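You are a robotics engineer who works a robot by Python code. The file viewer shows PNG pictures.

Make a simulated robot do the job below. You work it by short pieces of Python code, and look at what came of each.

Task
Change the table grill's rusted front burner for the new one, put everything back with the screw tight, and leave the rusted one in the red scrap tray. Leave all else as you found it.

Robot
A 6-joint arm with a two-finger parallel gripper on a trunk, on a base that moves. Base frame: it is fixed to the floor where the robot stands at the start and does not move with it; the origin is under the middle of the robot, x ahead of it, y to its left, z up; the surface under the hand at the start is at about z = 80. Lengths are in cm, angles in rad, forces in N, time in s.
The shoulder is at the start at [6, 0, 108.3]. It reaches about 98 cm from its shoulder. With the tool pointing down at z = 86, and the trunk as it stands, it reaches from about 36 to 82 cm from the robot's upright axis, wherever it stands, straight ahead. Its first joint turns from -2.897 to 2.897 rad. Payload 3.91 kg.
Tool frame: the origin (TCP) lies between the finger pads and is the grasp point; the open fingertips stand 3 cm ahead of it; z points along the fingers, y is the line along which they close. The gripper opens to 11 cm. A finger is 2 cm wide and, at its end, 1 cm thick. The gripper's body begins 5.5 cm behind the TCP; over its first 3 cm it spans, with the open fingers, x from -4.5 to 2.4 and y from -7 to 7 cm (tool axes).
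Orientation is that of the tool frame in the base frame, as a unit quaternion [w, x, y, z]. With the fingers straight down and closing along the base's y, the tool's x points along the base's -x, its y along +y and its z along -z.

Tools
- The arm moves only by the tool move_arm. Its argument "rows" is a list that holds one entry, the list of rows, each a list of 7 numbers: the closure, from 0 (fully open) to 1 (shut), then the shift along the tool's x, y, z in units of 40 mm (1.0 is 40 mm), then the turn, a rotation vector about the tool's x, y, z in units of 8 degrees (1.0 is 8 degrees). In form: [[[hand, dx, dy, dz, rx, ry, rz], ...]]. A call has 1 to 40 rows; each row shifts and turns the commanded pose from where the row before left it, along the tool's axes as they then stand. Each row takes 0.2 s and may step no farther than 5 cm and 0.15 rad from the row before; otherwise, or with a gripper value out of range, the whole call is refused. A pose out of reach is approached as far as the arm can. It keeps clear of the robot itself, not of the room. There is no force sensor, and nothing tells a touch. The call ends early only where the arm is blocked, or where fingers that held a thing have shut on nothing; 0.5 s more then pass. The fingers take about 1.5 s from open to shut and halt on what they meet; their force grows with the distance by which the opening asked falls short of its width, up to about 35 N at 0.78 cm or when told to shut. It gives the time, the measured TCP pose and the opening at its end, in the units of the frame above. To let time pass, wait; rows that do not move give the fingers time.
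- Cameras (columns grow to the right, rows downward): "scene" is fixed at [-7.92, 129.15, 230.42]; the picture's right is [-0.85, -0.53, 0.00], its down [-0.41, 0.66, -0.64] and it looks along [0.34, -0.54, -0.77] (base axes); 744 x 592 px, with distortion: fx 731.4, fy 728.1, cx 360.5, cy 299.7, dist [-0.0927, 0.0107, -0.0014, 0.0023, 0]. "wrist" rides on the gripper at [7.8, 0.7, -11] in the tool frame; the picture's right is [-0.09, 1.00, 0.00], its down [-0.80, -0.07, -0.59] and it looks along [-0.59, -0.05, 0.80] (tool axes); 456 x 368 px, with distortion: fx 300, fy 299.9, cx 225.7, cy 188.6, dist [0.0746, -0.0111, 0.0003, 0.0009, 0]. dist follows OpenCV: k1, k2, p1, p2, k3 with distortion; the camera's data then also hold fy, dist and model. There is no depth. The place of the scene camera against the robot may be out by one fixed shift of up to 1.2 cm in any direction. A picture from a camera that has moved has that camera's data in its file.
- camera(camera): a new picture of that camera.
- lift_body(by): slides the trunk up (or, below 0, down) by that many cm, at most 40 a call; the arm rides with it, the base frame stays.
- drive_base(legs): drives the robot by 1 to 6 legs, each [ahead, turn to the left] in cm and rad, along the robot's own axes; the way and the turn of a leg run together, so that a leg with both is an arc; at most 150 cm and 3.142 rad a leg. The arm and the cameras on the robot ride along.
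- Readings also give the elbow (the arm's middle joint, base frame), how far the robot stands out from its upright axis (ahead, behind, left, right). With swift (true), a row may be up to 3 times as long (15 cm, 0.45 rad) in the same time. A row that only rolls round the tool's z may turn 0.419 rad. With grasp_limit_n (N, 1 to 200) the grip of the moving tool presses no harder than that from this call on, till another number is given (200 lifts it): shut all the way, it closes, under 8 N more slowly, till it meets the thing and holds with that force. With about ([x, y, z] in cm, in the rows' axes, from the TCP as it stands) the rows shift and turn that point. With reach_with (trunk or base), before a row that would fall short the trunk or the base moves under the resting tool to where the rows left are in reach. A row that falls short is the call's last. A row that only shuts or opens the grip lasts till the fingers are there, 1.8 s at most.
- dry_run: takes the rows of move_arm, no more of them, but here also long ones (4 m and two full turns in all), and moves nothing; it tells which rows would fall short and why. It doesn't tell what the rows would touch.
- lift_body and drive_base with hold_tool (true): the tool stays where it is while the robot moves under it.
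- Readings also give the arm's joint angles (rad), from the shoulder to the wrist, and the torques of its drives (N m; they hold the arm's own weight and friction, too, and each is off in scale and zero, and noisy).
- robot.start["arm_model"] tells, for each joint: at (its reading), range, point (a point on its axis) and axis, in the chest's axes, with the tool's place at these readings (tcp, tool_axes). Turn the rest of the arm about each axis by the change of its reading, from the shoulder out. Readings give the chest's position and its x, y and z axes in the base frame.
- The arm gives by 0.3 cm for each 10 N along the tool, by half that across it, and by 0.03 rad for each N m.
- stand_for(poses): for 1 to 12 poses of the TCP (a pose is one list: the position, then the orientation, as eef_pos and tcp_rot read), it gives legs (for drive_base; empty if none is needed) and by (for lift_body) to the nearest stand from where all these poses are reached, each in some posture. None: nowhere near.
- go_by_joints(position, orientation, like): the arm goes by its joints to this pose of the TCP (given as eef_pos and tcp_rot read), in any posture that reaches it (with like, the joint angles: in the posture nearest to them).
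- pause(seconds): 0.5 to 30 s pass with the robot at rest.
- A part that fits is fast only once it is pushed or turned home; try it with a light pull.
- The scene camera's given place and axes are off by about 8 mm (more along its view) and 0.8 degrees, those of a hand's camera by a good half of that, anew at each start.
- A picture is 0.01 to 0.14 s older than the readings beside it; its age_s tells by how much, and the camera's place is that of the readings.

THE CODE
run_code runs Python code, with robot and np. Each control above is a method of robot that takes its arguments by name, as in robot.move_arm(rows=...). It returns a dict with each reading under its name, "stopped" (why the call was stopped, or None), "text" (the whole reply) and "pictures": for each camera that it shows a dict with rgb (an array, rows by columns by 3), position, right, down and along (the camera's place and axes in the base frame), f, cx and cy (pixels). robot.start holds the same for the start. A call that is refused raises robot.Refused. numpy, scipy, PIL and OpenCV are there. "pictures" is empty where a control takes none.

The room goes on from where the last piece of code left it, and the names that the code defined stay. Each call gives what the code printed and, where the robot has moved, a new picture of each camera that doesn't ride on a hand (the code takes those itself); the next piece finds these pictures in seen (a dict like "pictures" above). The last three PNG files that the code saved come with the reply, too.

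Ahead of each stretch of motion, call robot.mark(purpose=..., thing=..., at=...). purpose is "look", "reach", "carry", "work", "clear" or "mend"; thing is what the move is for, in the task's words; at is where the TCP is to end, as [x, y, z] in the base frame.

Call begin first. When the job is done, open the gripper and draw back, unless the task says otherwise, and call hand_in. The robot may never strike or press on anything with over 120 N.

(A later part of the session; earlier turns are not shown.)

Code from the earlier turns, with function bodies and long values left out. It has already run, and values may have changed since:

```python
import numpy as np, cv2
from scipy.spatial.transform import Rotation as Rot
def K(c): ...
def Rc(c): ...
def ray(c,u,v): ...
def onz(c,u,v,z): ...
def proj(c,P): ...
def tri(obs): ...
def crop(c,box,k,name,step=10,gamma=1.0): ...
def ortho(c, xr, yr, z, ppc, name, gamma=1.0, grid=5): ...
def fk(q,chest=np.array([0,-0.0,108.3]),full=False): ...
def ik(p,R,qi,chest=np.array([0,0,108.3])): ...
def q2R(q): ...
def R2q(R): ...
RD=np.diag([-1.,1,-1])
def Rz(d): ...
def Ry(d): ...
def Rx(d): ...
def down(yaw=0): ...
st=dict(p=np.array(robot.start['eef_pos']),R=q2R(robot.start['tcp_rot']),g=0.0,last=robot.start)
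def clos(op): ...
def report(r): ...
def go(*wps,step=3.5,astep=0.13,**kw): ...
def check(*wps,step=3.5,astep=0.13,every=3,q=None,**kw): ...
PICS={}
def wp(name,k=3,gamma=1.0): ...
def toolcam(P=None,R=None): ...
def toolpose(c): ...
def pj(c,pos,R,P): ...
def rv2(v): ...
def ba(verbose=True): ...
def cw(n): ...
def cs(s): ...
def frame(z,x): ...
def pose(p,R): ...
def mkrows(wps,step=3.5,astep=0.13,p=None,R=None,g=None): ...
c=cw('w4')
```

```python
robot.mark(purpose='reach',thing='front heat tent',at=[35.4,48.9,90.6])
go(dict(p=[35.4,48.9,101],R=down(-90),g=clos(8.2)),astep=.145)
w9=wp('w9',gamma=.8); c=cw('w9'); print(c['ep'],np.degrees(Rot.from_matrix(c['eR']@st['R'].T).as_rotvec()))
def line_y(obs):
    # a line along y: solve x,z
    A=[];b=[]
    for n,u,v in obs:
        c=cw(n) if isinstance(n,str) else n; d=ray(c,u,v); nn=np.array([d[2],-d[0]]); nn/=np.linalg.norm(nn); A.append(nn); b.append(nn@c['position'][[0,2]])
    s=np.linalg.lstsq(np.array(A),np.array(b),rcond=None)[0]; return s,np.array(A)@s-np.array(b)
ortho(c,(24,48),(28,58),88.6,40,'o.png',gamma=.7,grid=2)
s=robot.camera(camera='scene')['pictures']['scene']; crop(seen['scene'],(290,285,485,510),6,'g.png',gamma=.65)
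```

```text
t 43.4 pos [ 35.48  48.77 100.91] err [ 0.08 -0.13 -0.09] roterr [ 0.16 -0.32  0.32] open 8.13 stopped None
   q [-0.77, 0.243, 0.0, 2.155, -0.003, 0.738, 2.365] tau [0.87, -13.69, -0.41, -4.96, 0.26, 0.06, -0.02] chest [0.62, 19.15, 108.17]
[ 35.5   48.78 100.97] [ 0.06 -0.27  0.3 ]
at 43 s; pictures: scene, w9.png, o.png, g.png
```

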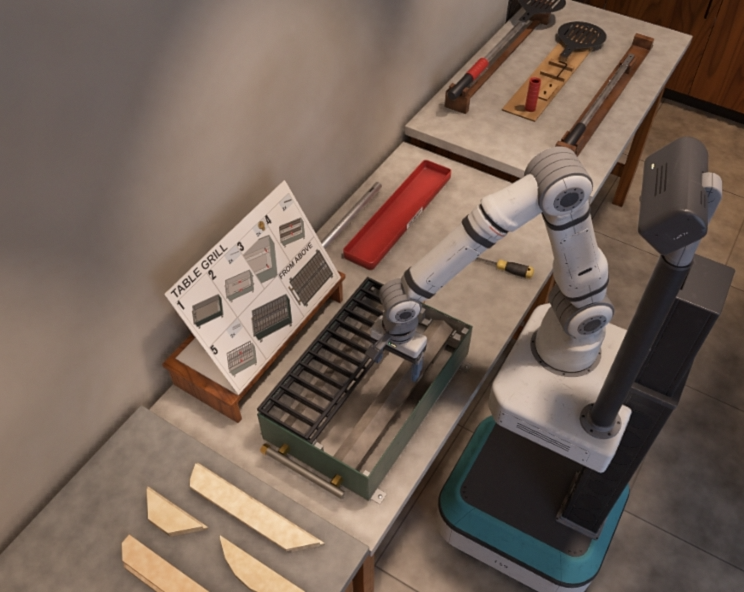

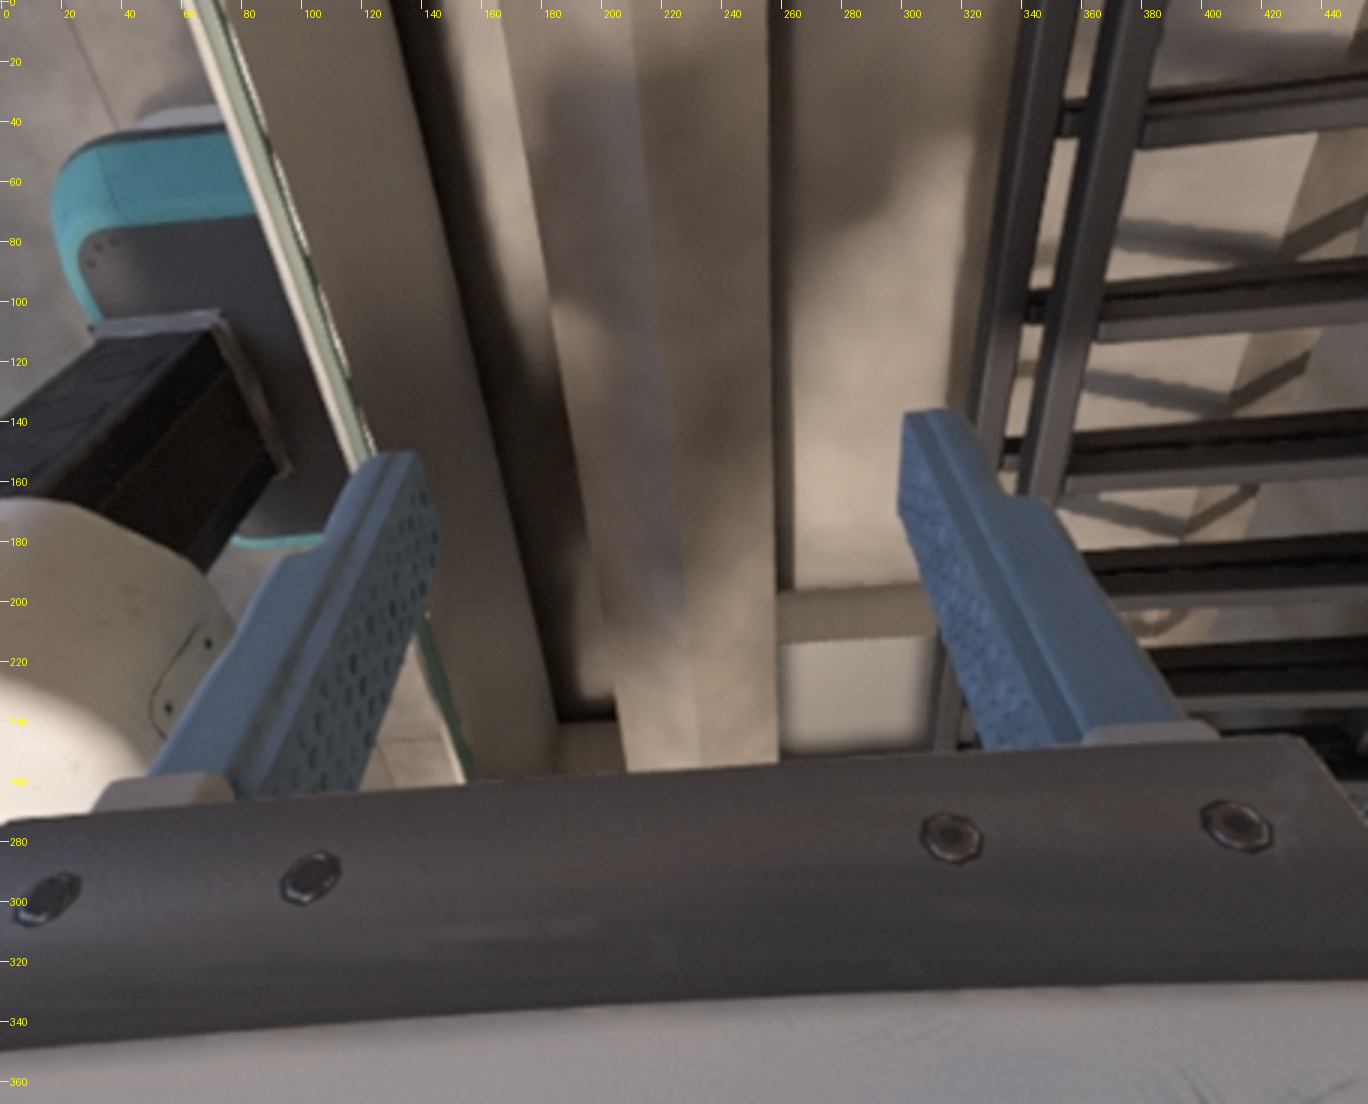

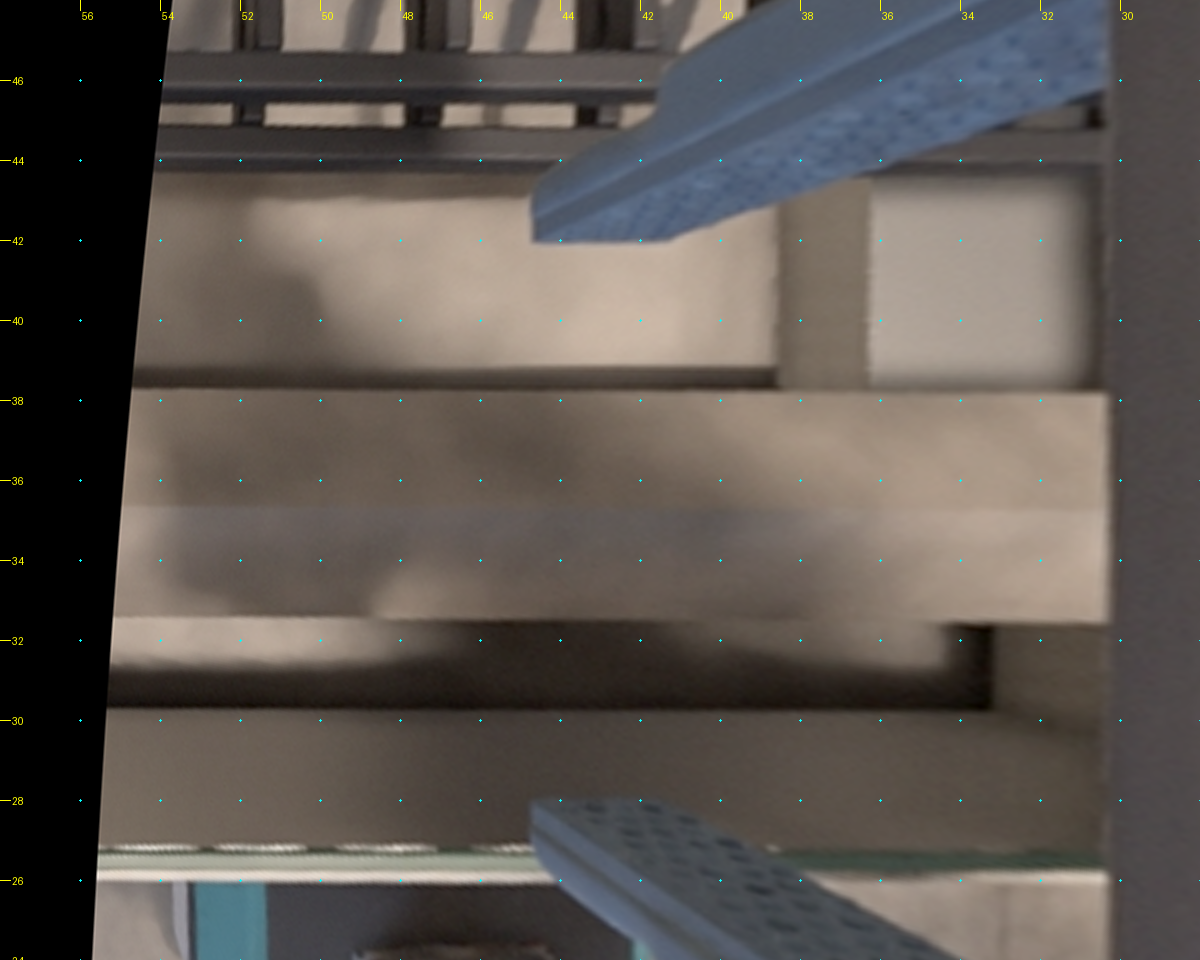

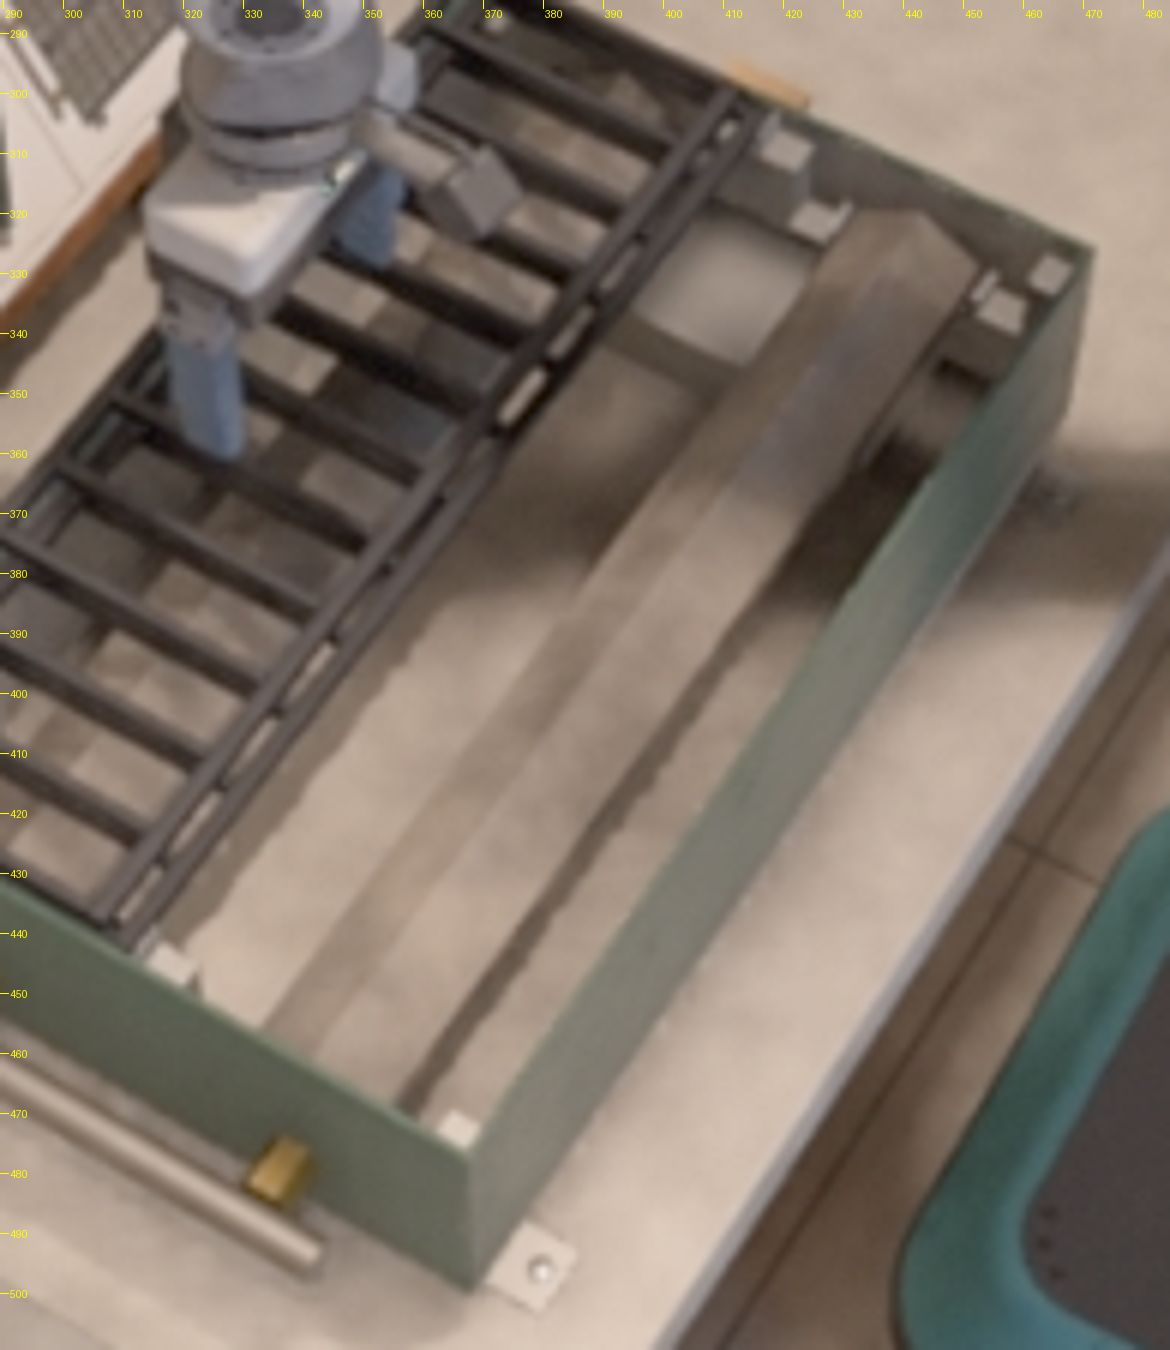

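```python
print('ridge',line_y([('w9',217.5,80),('w4',250,128.5),('w5',250,151.5),('w3',250,94.5)]))
print('front top',line_y([('w9',183.5,100),('w4',250,72),('w5',250,88)]))
print('front bottom',line_y([('w9',183.5,100),('w4',250,66.5),('w5',250,81.5)]))
print('rear top',line_y([('w9',256.5,100),('w4',250,154),('w5',250,175),('w6',250,151)]))
print('floor/wall',line_y([('w9',154,100),('w9',185,240)]), onz(cw('w9'),154,100,81),onz(cw('w9'),154,100,82))
c=cw('w8'); 
for z in (93.3,93.6,93.9): print(z,[onz(c,u,v,z) for u,v in ((138,27),(211,19.5),(285,11),(177,209),(228,205),(280,201))])
```

```text
ridge (array([35.48, 90.89]), array([ 0.  , -0.08,  0.06,  0.02]))
front top (array([32.69, 89.1 ]), array([ 0.01, -0.07,  0.06]))
front bottom (array([32.58, 88.39]), array([ 0.01, -0.07,  0.06]))
rear top (array([38.22, 89.13]), array([ 0.01,  0.01,  0.05, -0.07]))
floor/wall (array([ 36.3 , 111.59]), array([0., 0.])) [28.38 46.26 81.  ] [28.64 46.61 82.  ]
93.3 [array([44.88, 45.22, 93.3 ]), array([44.86, 48.94, 93.3 ]), array([44.85, 52.63, 93.3 ]), array([57.1 , 44.87, 93.3 ]), array([57.07, 48.78, 93.3 ]), array([57.05, 52.68, 93.3 ])]
93.6 [array([44.84, 45.3 , 93.6 ]), array([44.82, 48.96, 93.6 ]), array([44.81, 52.58, 93.6 ]), array([56.85, 44.96, 93.6 ]), array([56.82, 48.8 , 93.6 ]), array([56.8 , 52.63, 93.6 ])]
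93.9 [array([44.8 , 45.37, 93.9 ]), array([44.78, 48.97, 93.9 ]), array([44.77, 52.53, 93.9 ]), array([56.6 , 45.04, 93.9 ]), array([56.57, 48.81, 93.9 ]), array([56.54, 52.58, 93.9 ])]
at 43 s; pictures: none, as the robot has not moved
```

```python
go(dict(p=[35.4,48.92,90.85],R=down(-90),g=clos(7.6),eout=True),dict(g=1.0),step=3,grasp_limit_n=28)
TENT_POSE=(st['p'].copy(),st['R'].copy(),st['last'])
w10=wp('w10',gamma=.8)
robot.mark(purpose='carry',thing='front heat tent',at=[51.3,50.75,96.3])
go(dict(p=[35.4,48.92,92.5],step=1.0),dict(p=[35.4,48.92,98.8],step=2.2))
w11=wp('w11',gamma=.8)
```

```text
t 46.0 pos [35.48 48.92 90.78] err [ 0.08  0.   -0.07] roterr [ 0.   -0.16  0.32] open 5.58 stopped None
   q [-0.771, 0.454, 0.0, 2.217, -0.003, 0.469, 2.368] tau [0.63, -16.32, -0.25, -3.76, 0.09, 0.11, 0.07] chest [0.6, 19.14, 108.18]
t 47.8 pos [35.53 48.7  98.65] err [ 0.13 -0.22 -0.15] roterr [ 0.   -0.16  0.32] open 5.58 stopped None
   q [-0.768, 0.281, 0.0, 2.178, -0.003, 0.679, 2.363] tau [0.41, -15.62, -0.59, -5.93, 0.19, -0.05, 0.01] chest [0.61, 19.15, 108.17]
at 48 s; pictures: scene, w10.png, w11.png
```

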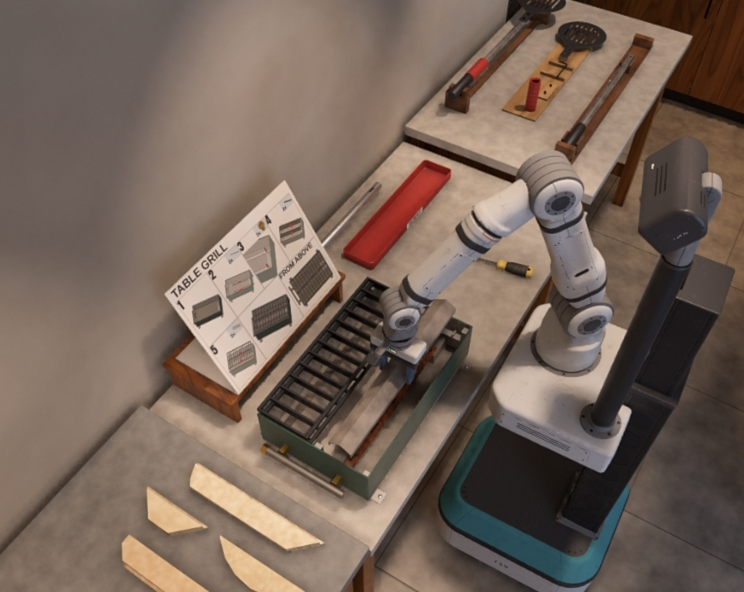

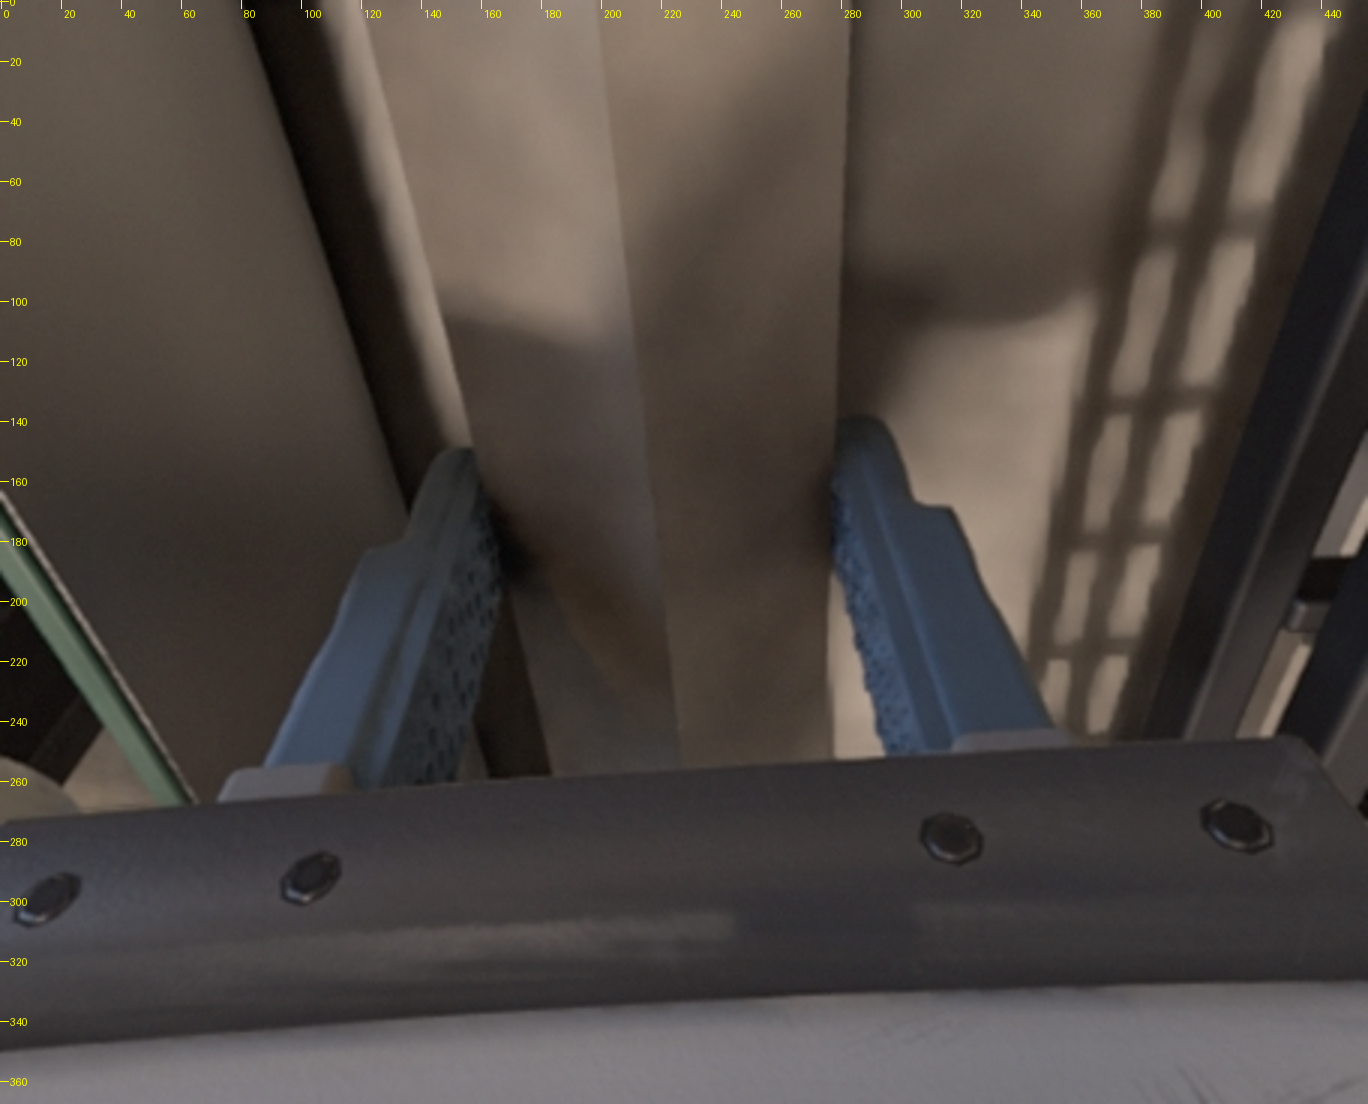

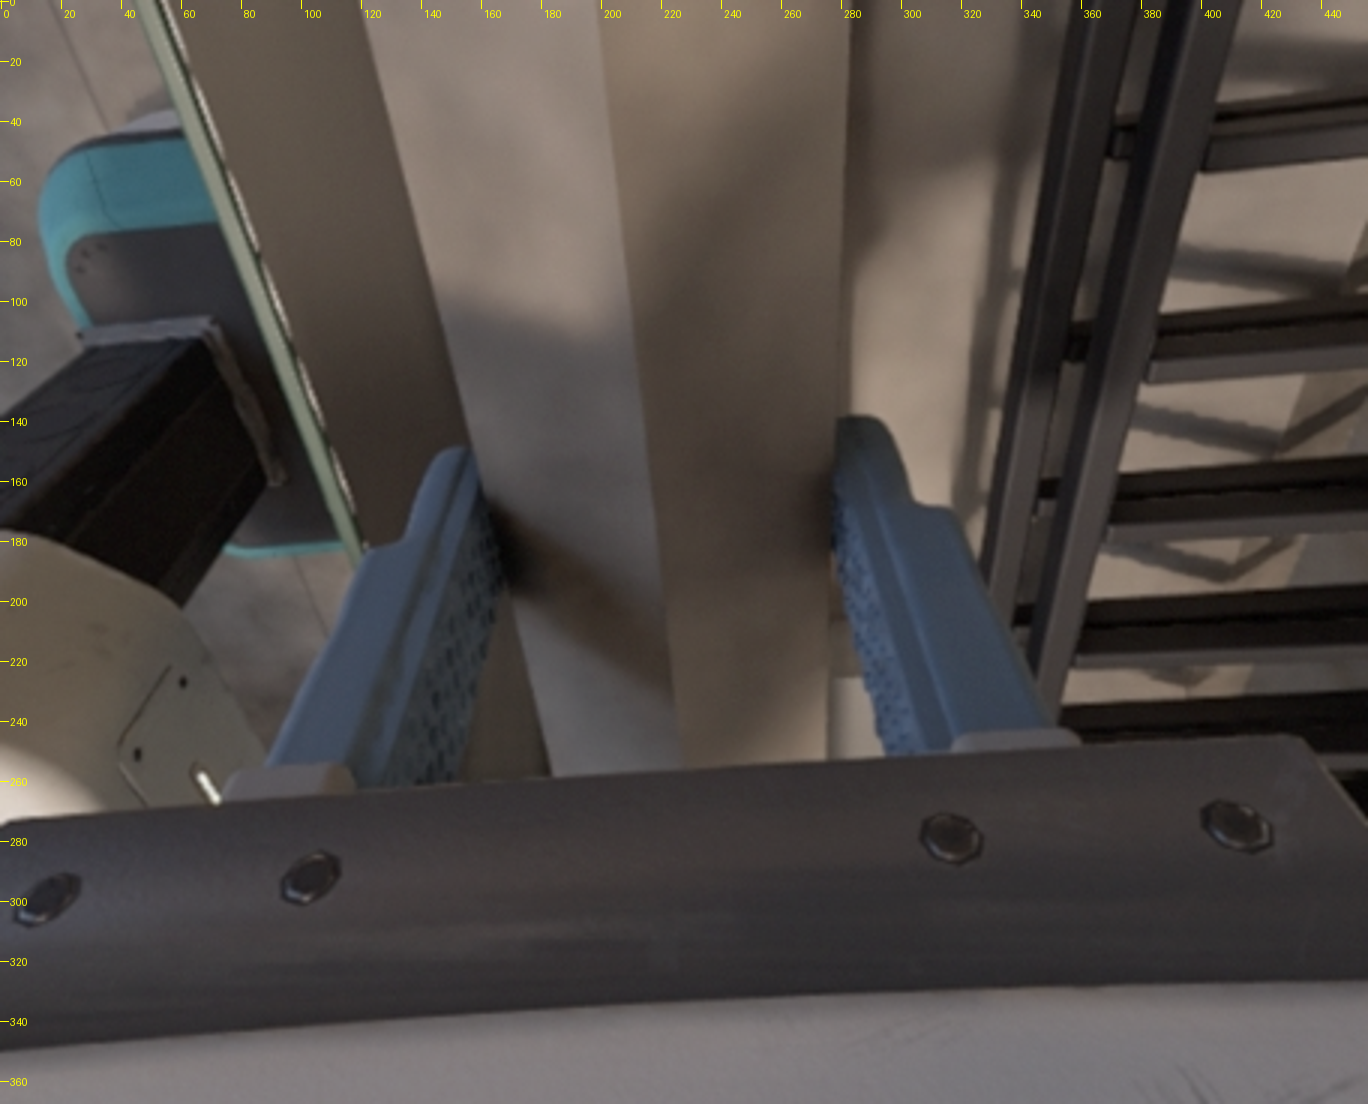

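```python
go(dict(p=[51.3,50.75,98.6],eout=True),dict(p=[51.3,50.75,96.25],step=.8))
TENT_PARK=(st['p'].copy(),st['R'].copy(),st['last'])
w12=wp('w12',gamma=.8)
robot.mark(purpose='clear',thing='front heat tent',at=[51.3,50.75,101.5])
go(dict(g=clos(7.2)),dict(p=[51.3,50.75,101.5],ein=True),step=2.5)
w13=wp('w13',gamma=.8)
s=robot.camera(camera='scene')['pictures']['scene']; S3=s; crop(s,(290,285,485,510),6,'g.png',gamma=.65)
```

```text
t 50.3 pos [51.33 50.83 96.71] err [0.03 0.08 0.46] roterr [ 0.16 -0.81  0.32] open 5.58 stopped None
   q [-0.588, 0.574, 0.0, 1.752, -0.009, 0.803, 2.189] tau [0.57, -16.35, -0.22, -4.16, 0.04, -0.34, -0.02] chest [0.48, 19.12, 108.21]
t 52.3 pos [ 51.21  50.96 101.45] err [-0.09  0.21 -0.05] roterr [-0.    0.    0.16] open 7.18 stopped None
   q [-0.586, 0.511, 0.0, 1.709, 0.0, 0.923, 2.182] tau [0.81, -19.71, -0.37, -6.74, 0.16, 0.13, -0.02] chest [0.71, 19.26, 108.22]
at 52 s; pictures: scene, w12.png, w13.png, g.png
```

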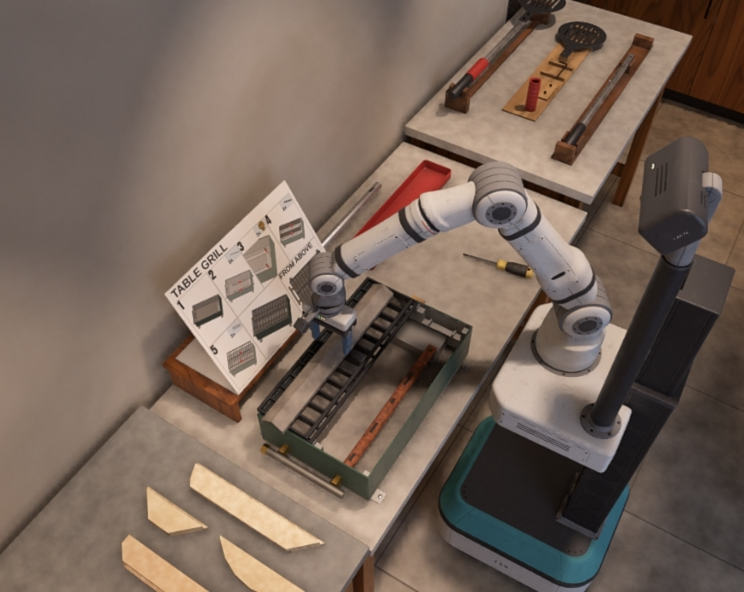

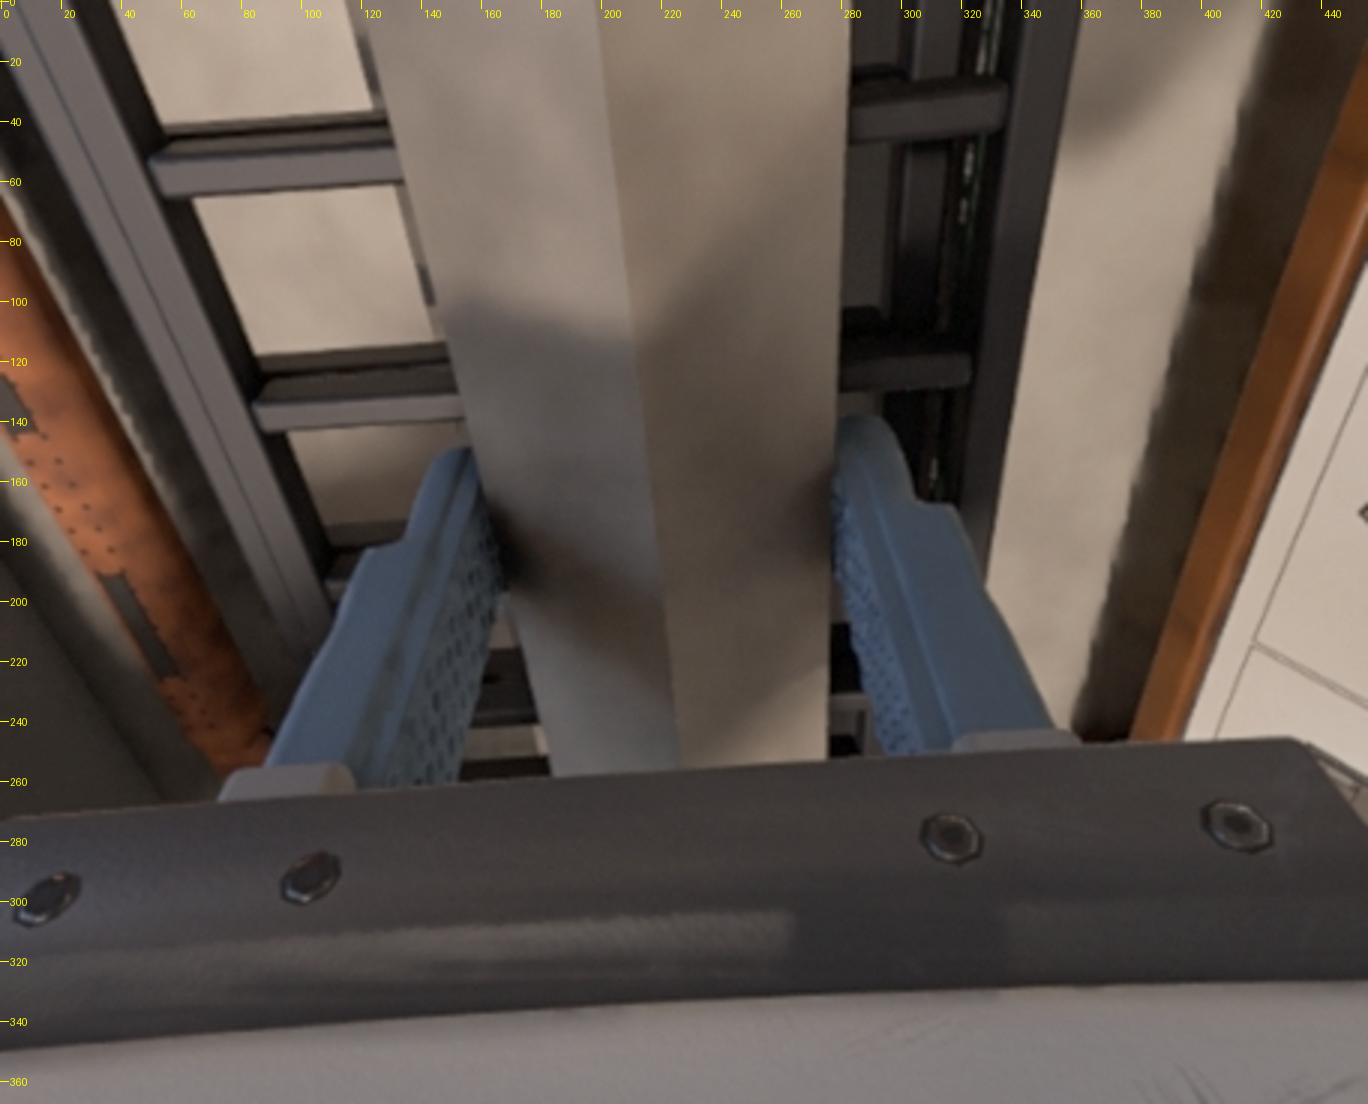

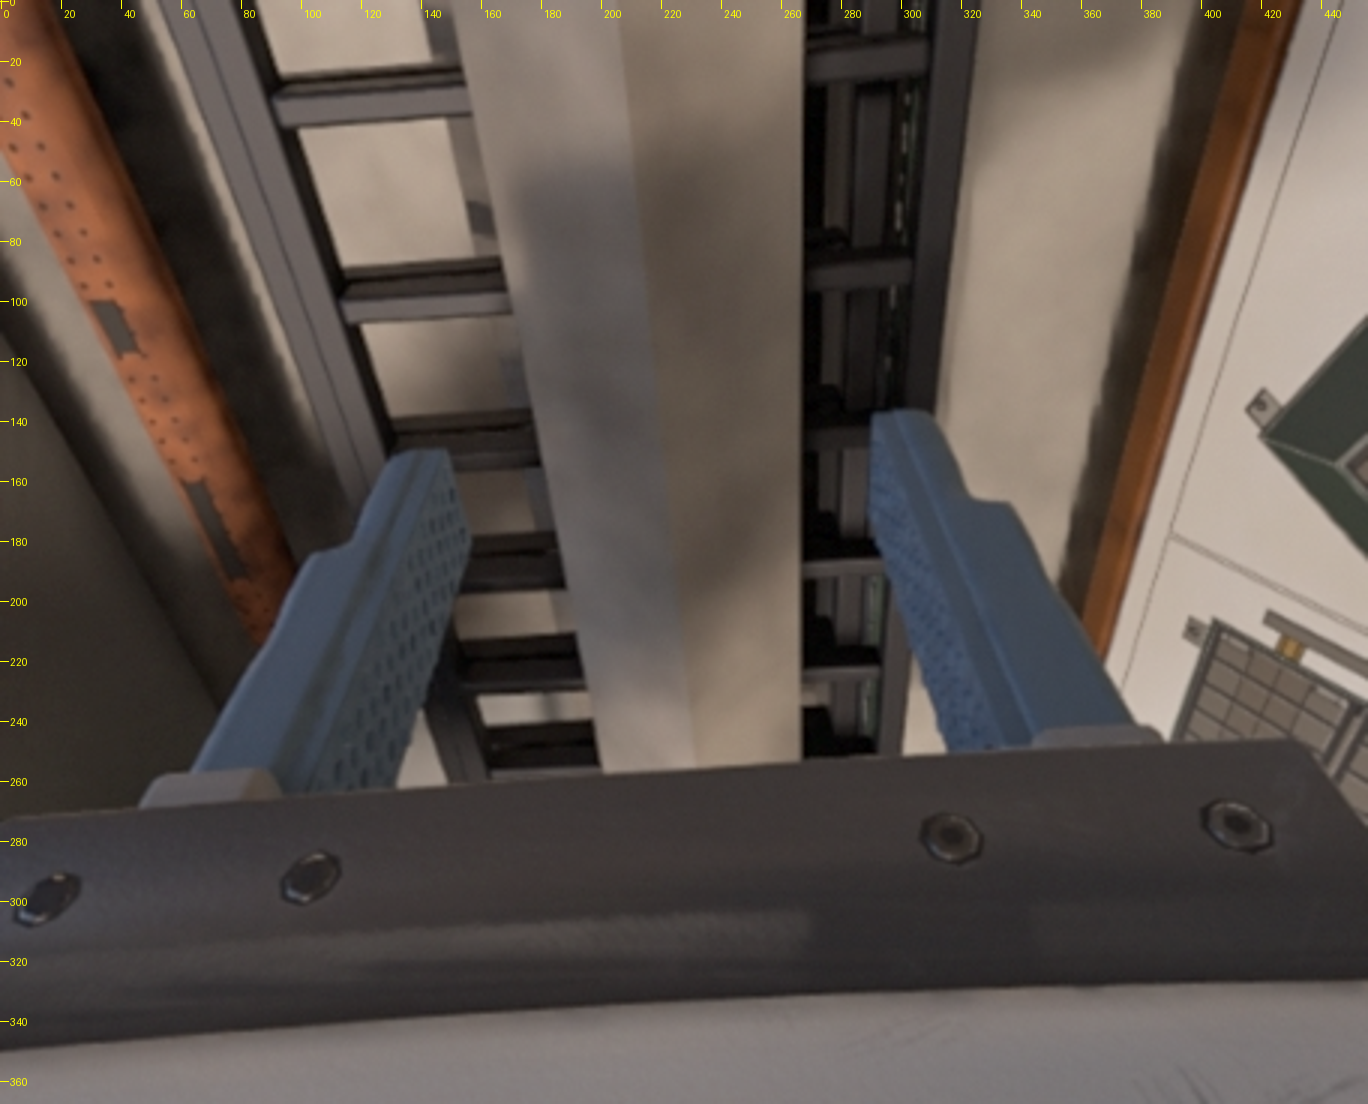

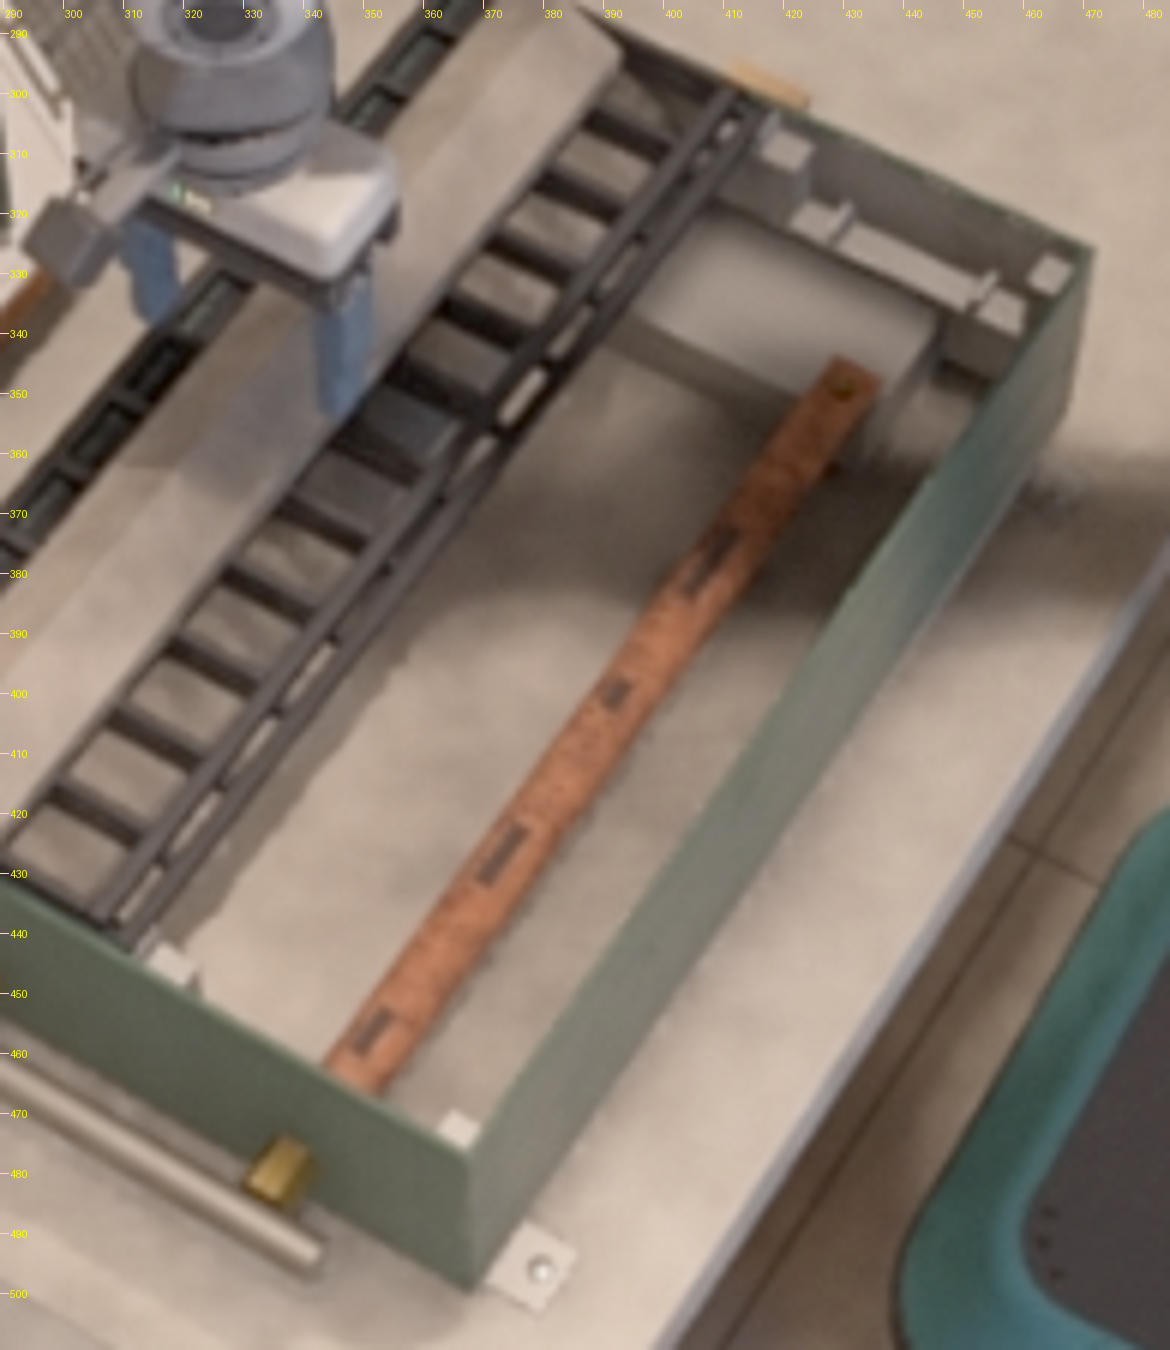

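```python
robot.mark(purpose='reach',thing='screwdriver',at=[28,-7.4,81.5])
go(dict(p=[44,44.5,101.4]),dict(p=[36.2,37,97.8],g=clos(6.5)))
w14=wp('w14',gamma=.7)
c=cw('w14'); uv=proj(c,[35.4,30.5,84.5])[0]; print(uv)
u,v=int(uv[0]),int(uv[1]); crop(w14,(u-45,v-50,u+45,v+40),12,'a.png',gamma=.55)
```

```text
t 54.6 pos [36.38 36.98 97.65] err [ 0.18 -0.02 -0.15] roterr [ 0.16 -0.16  0.16] open 6.47 stopped None
   q [-0.511, 0.18, 0.0, 2.375, 0.002, 0.583, 2.103] tau [0.33, -11.24, -0.54, -4.15, 0.09, 0.01, 0.03] chest [0.7, 19.26, 108.23]
[217.27 164.39]
at 55 s; pictures: scene, w14.png, a.png
```

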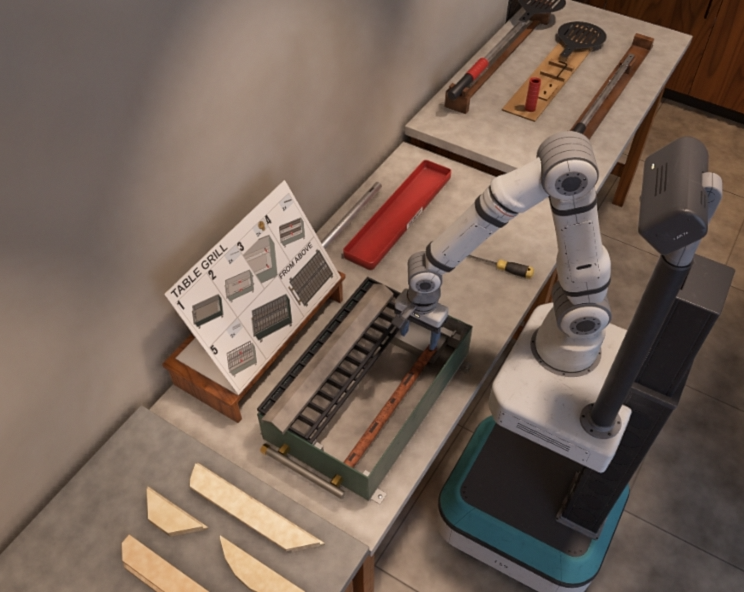

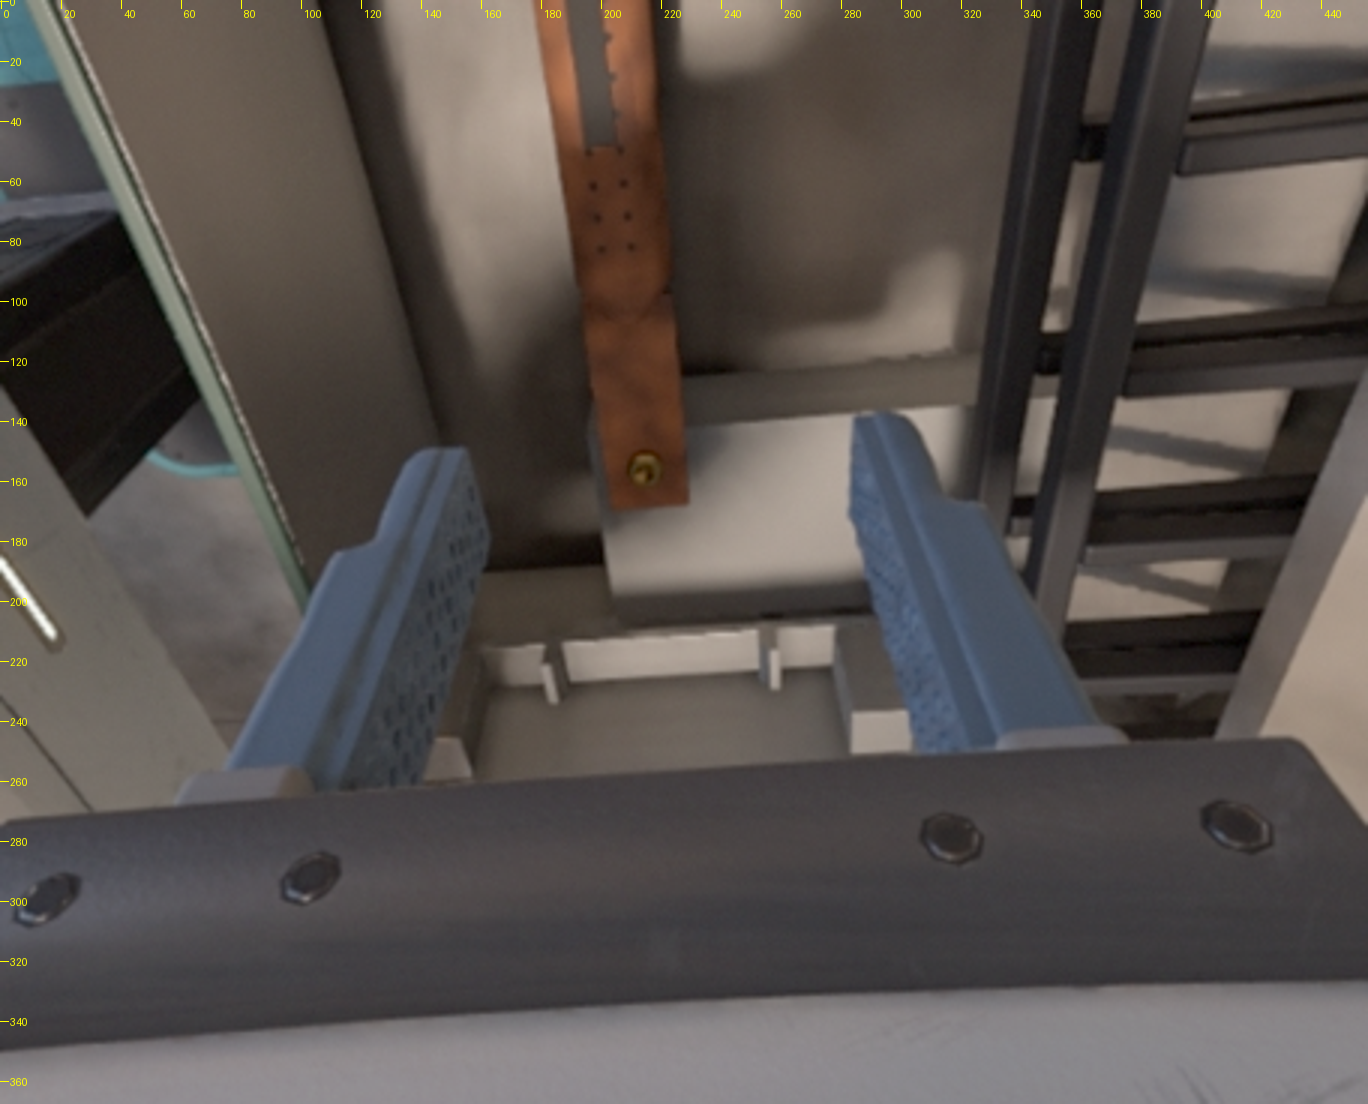

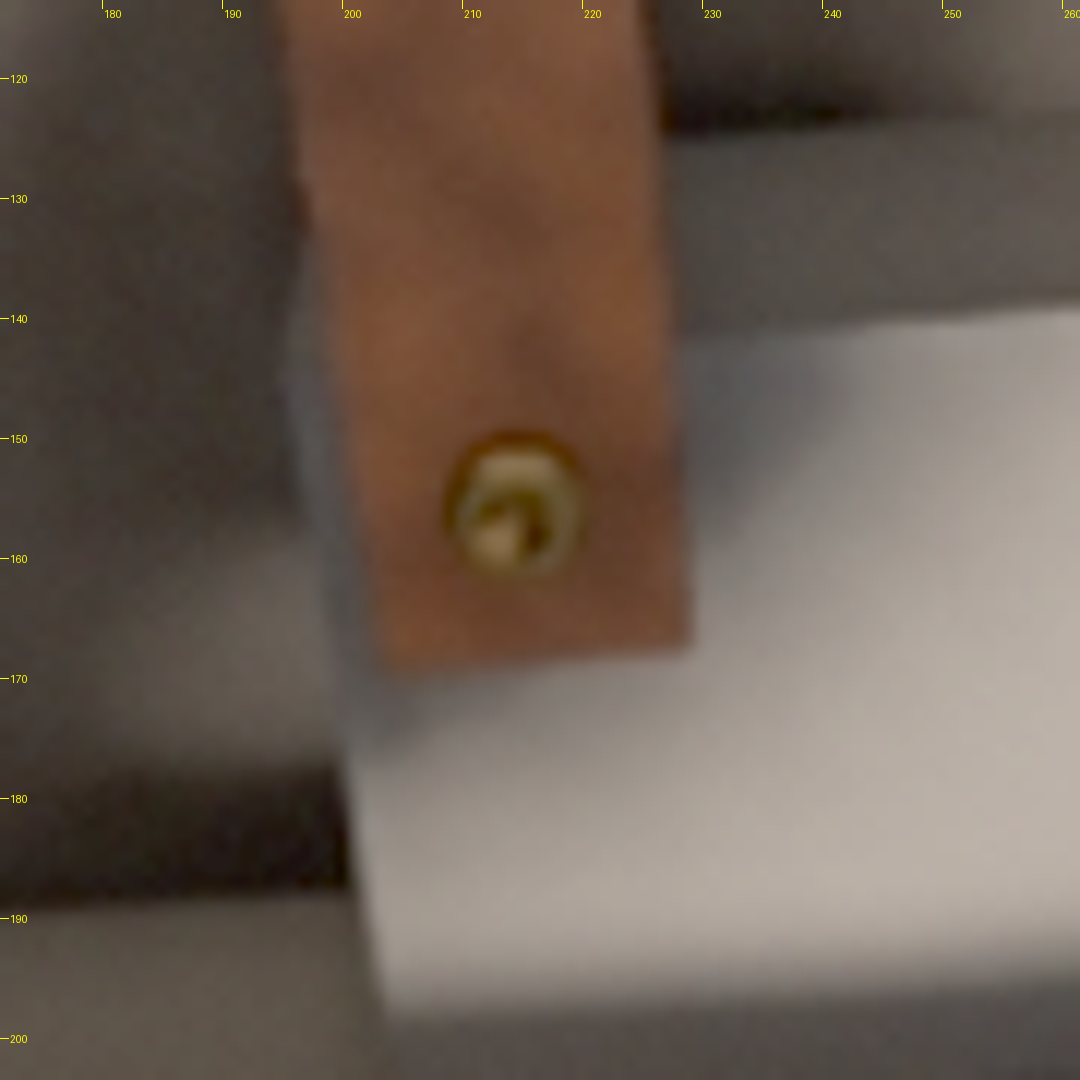

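```python
def wp(name,k=3,gamma=1.0,n=6):
    cs_=[robot.camera(camera='wrist')['pictures']['wrist'] for _ in range(n)]; c=dict(cs_[-1])
    c['rgbf']=np.mean([x['rgb'].astype(np.float32) for x in cs_],0); c['rgb']=np.round(c['rgbf']).astype(np.uint8)
    c['tp']=np.array(st['last']['eef_pos']); c['tR']=q2R(st['last']['tcp_rot']); c['cp']=st['p'].copy(); c['cR']=st['R'].copy(); c['op']=st['last']['opening']; c['q']=st['last']['joint angles']
    PICS[name]=c
    if k: crop(c,(0,0,456,368),k,name+'.png',step=20,gamma=gamma)
    return c
go(dict(p=[37,26.5,97.8]))
w15=wp('w15',gamma=.7)
c=cw('w15'); uv=proj(c,[35.2,31.2,84.5])[0]; print(uv)
u,v=int(uv[0]),int(uv[1]); crop(w15,(u-45,0,u+45,70),14,'a.png',gamma=.55)
```

```text
t 56.3 pos [37.01 26.59 97.86] err [0.01 0.09 0.06] roterr [0.16 0.   0.16] open 6.47 stopped None
   q [-0.202, 0.11, 0.0, 2.466, 0.005, 0.56, 1.792] tau [0.57, -9.25, -0.64, -4.59, 0.11, 0.16, 0.01] chest [0.69, 19.26, 108.23]
[189.8   28.07]
at 56 s; pictures: scene, w15.png, a.png
```

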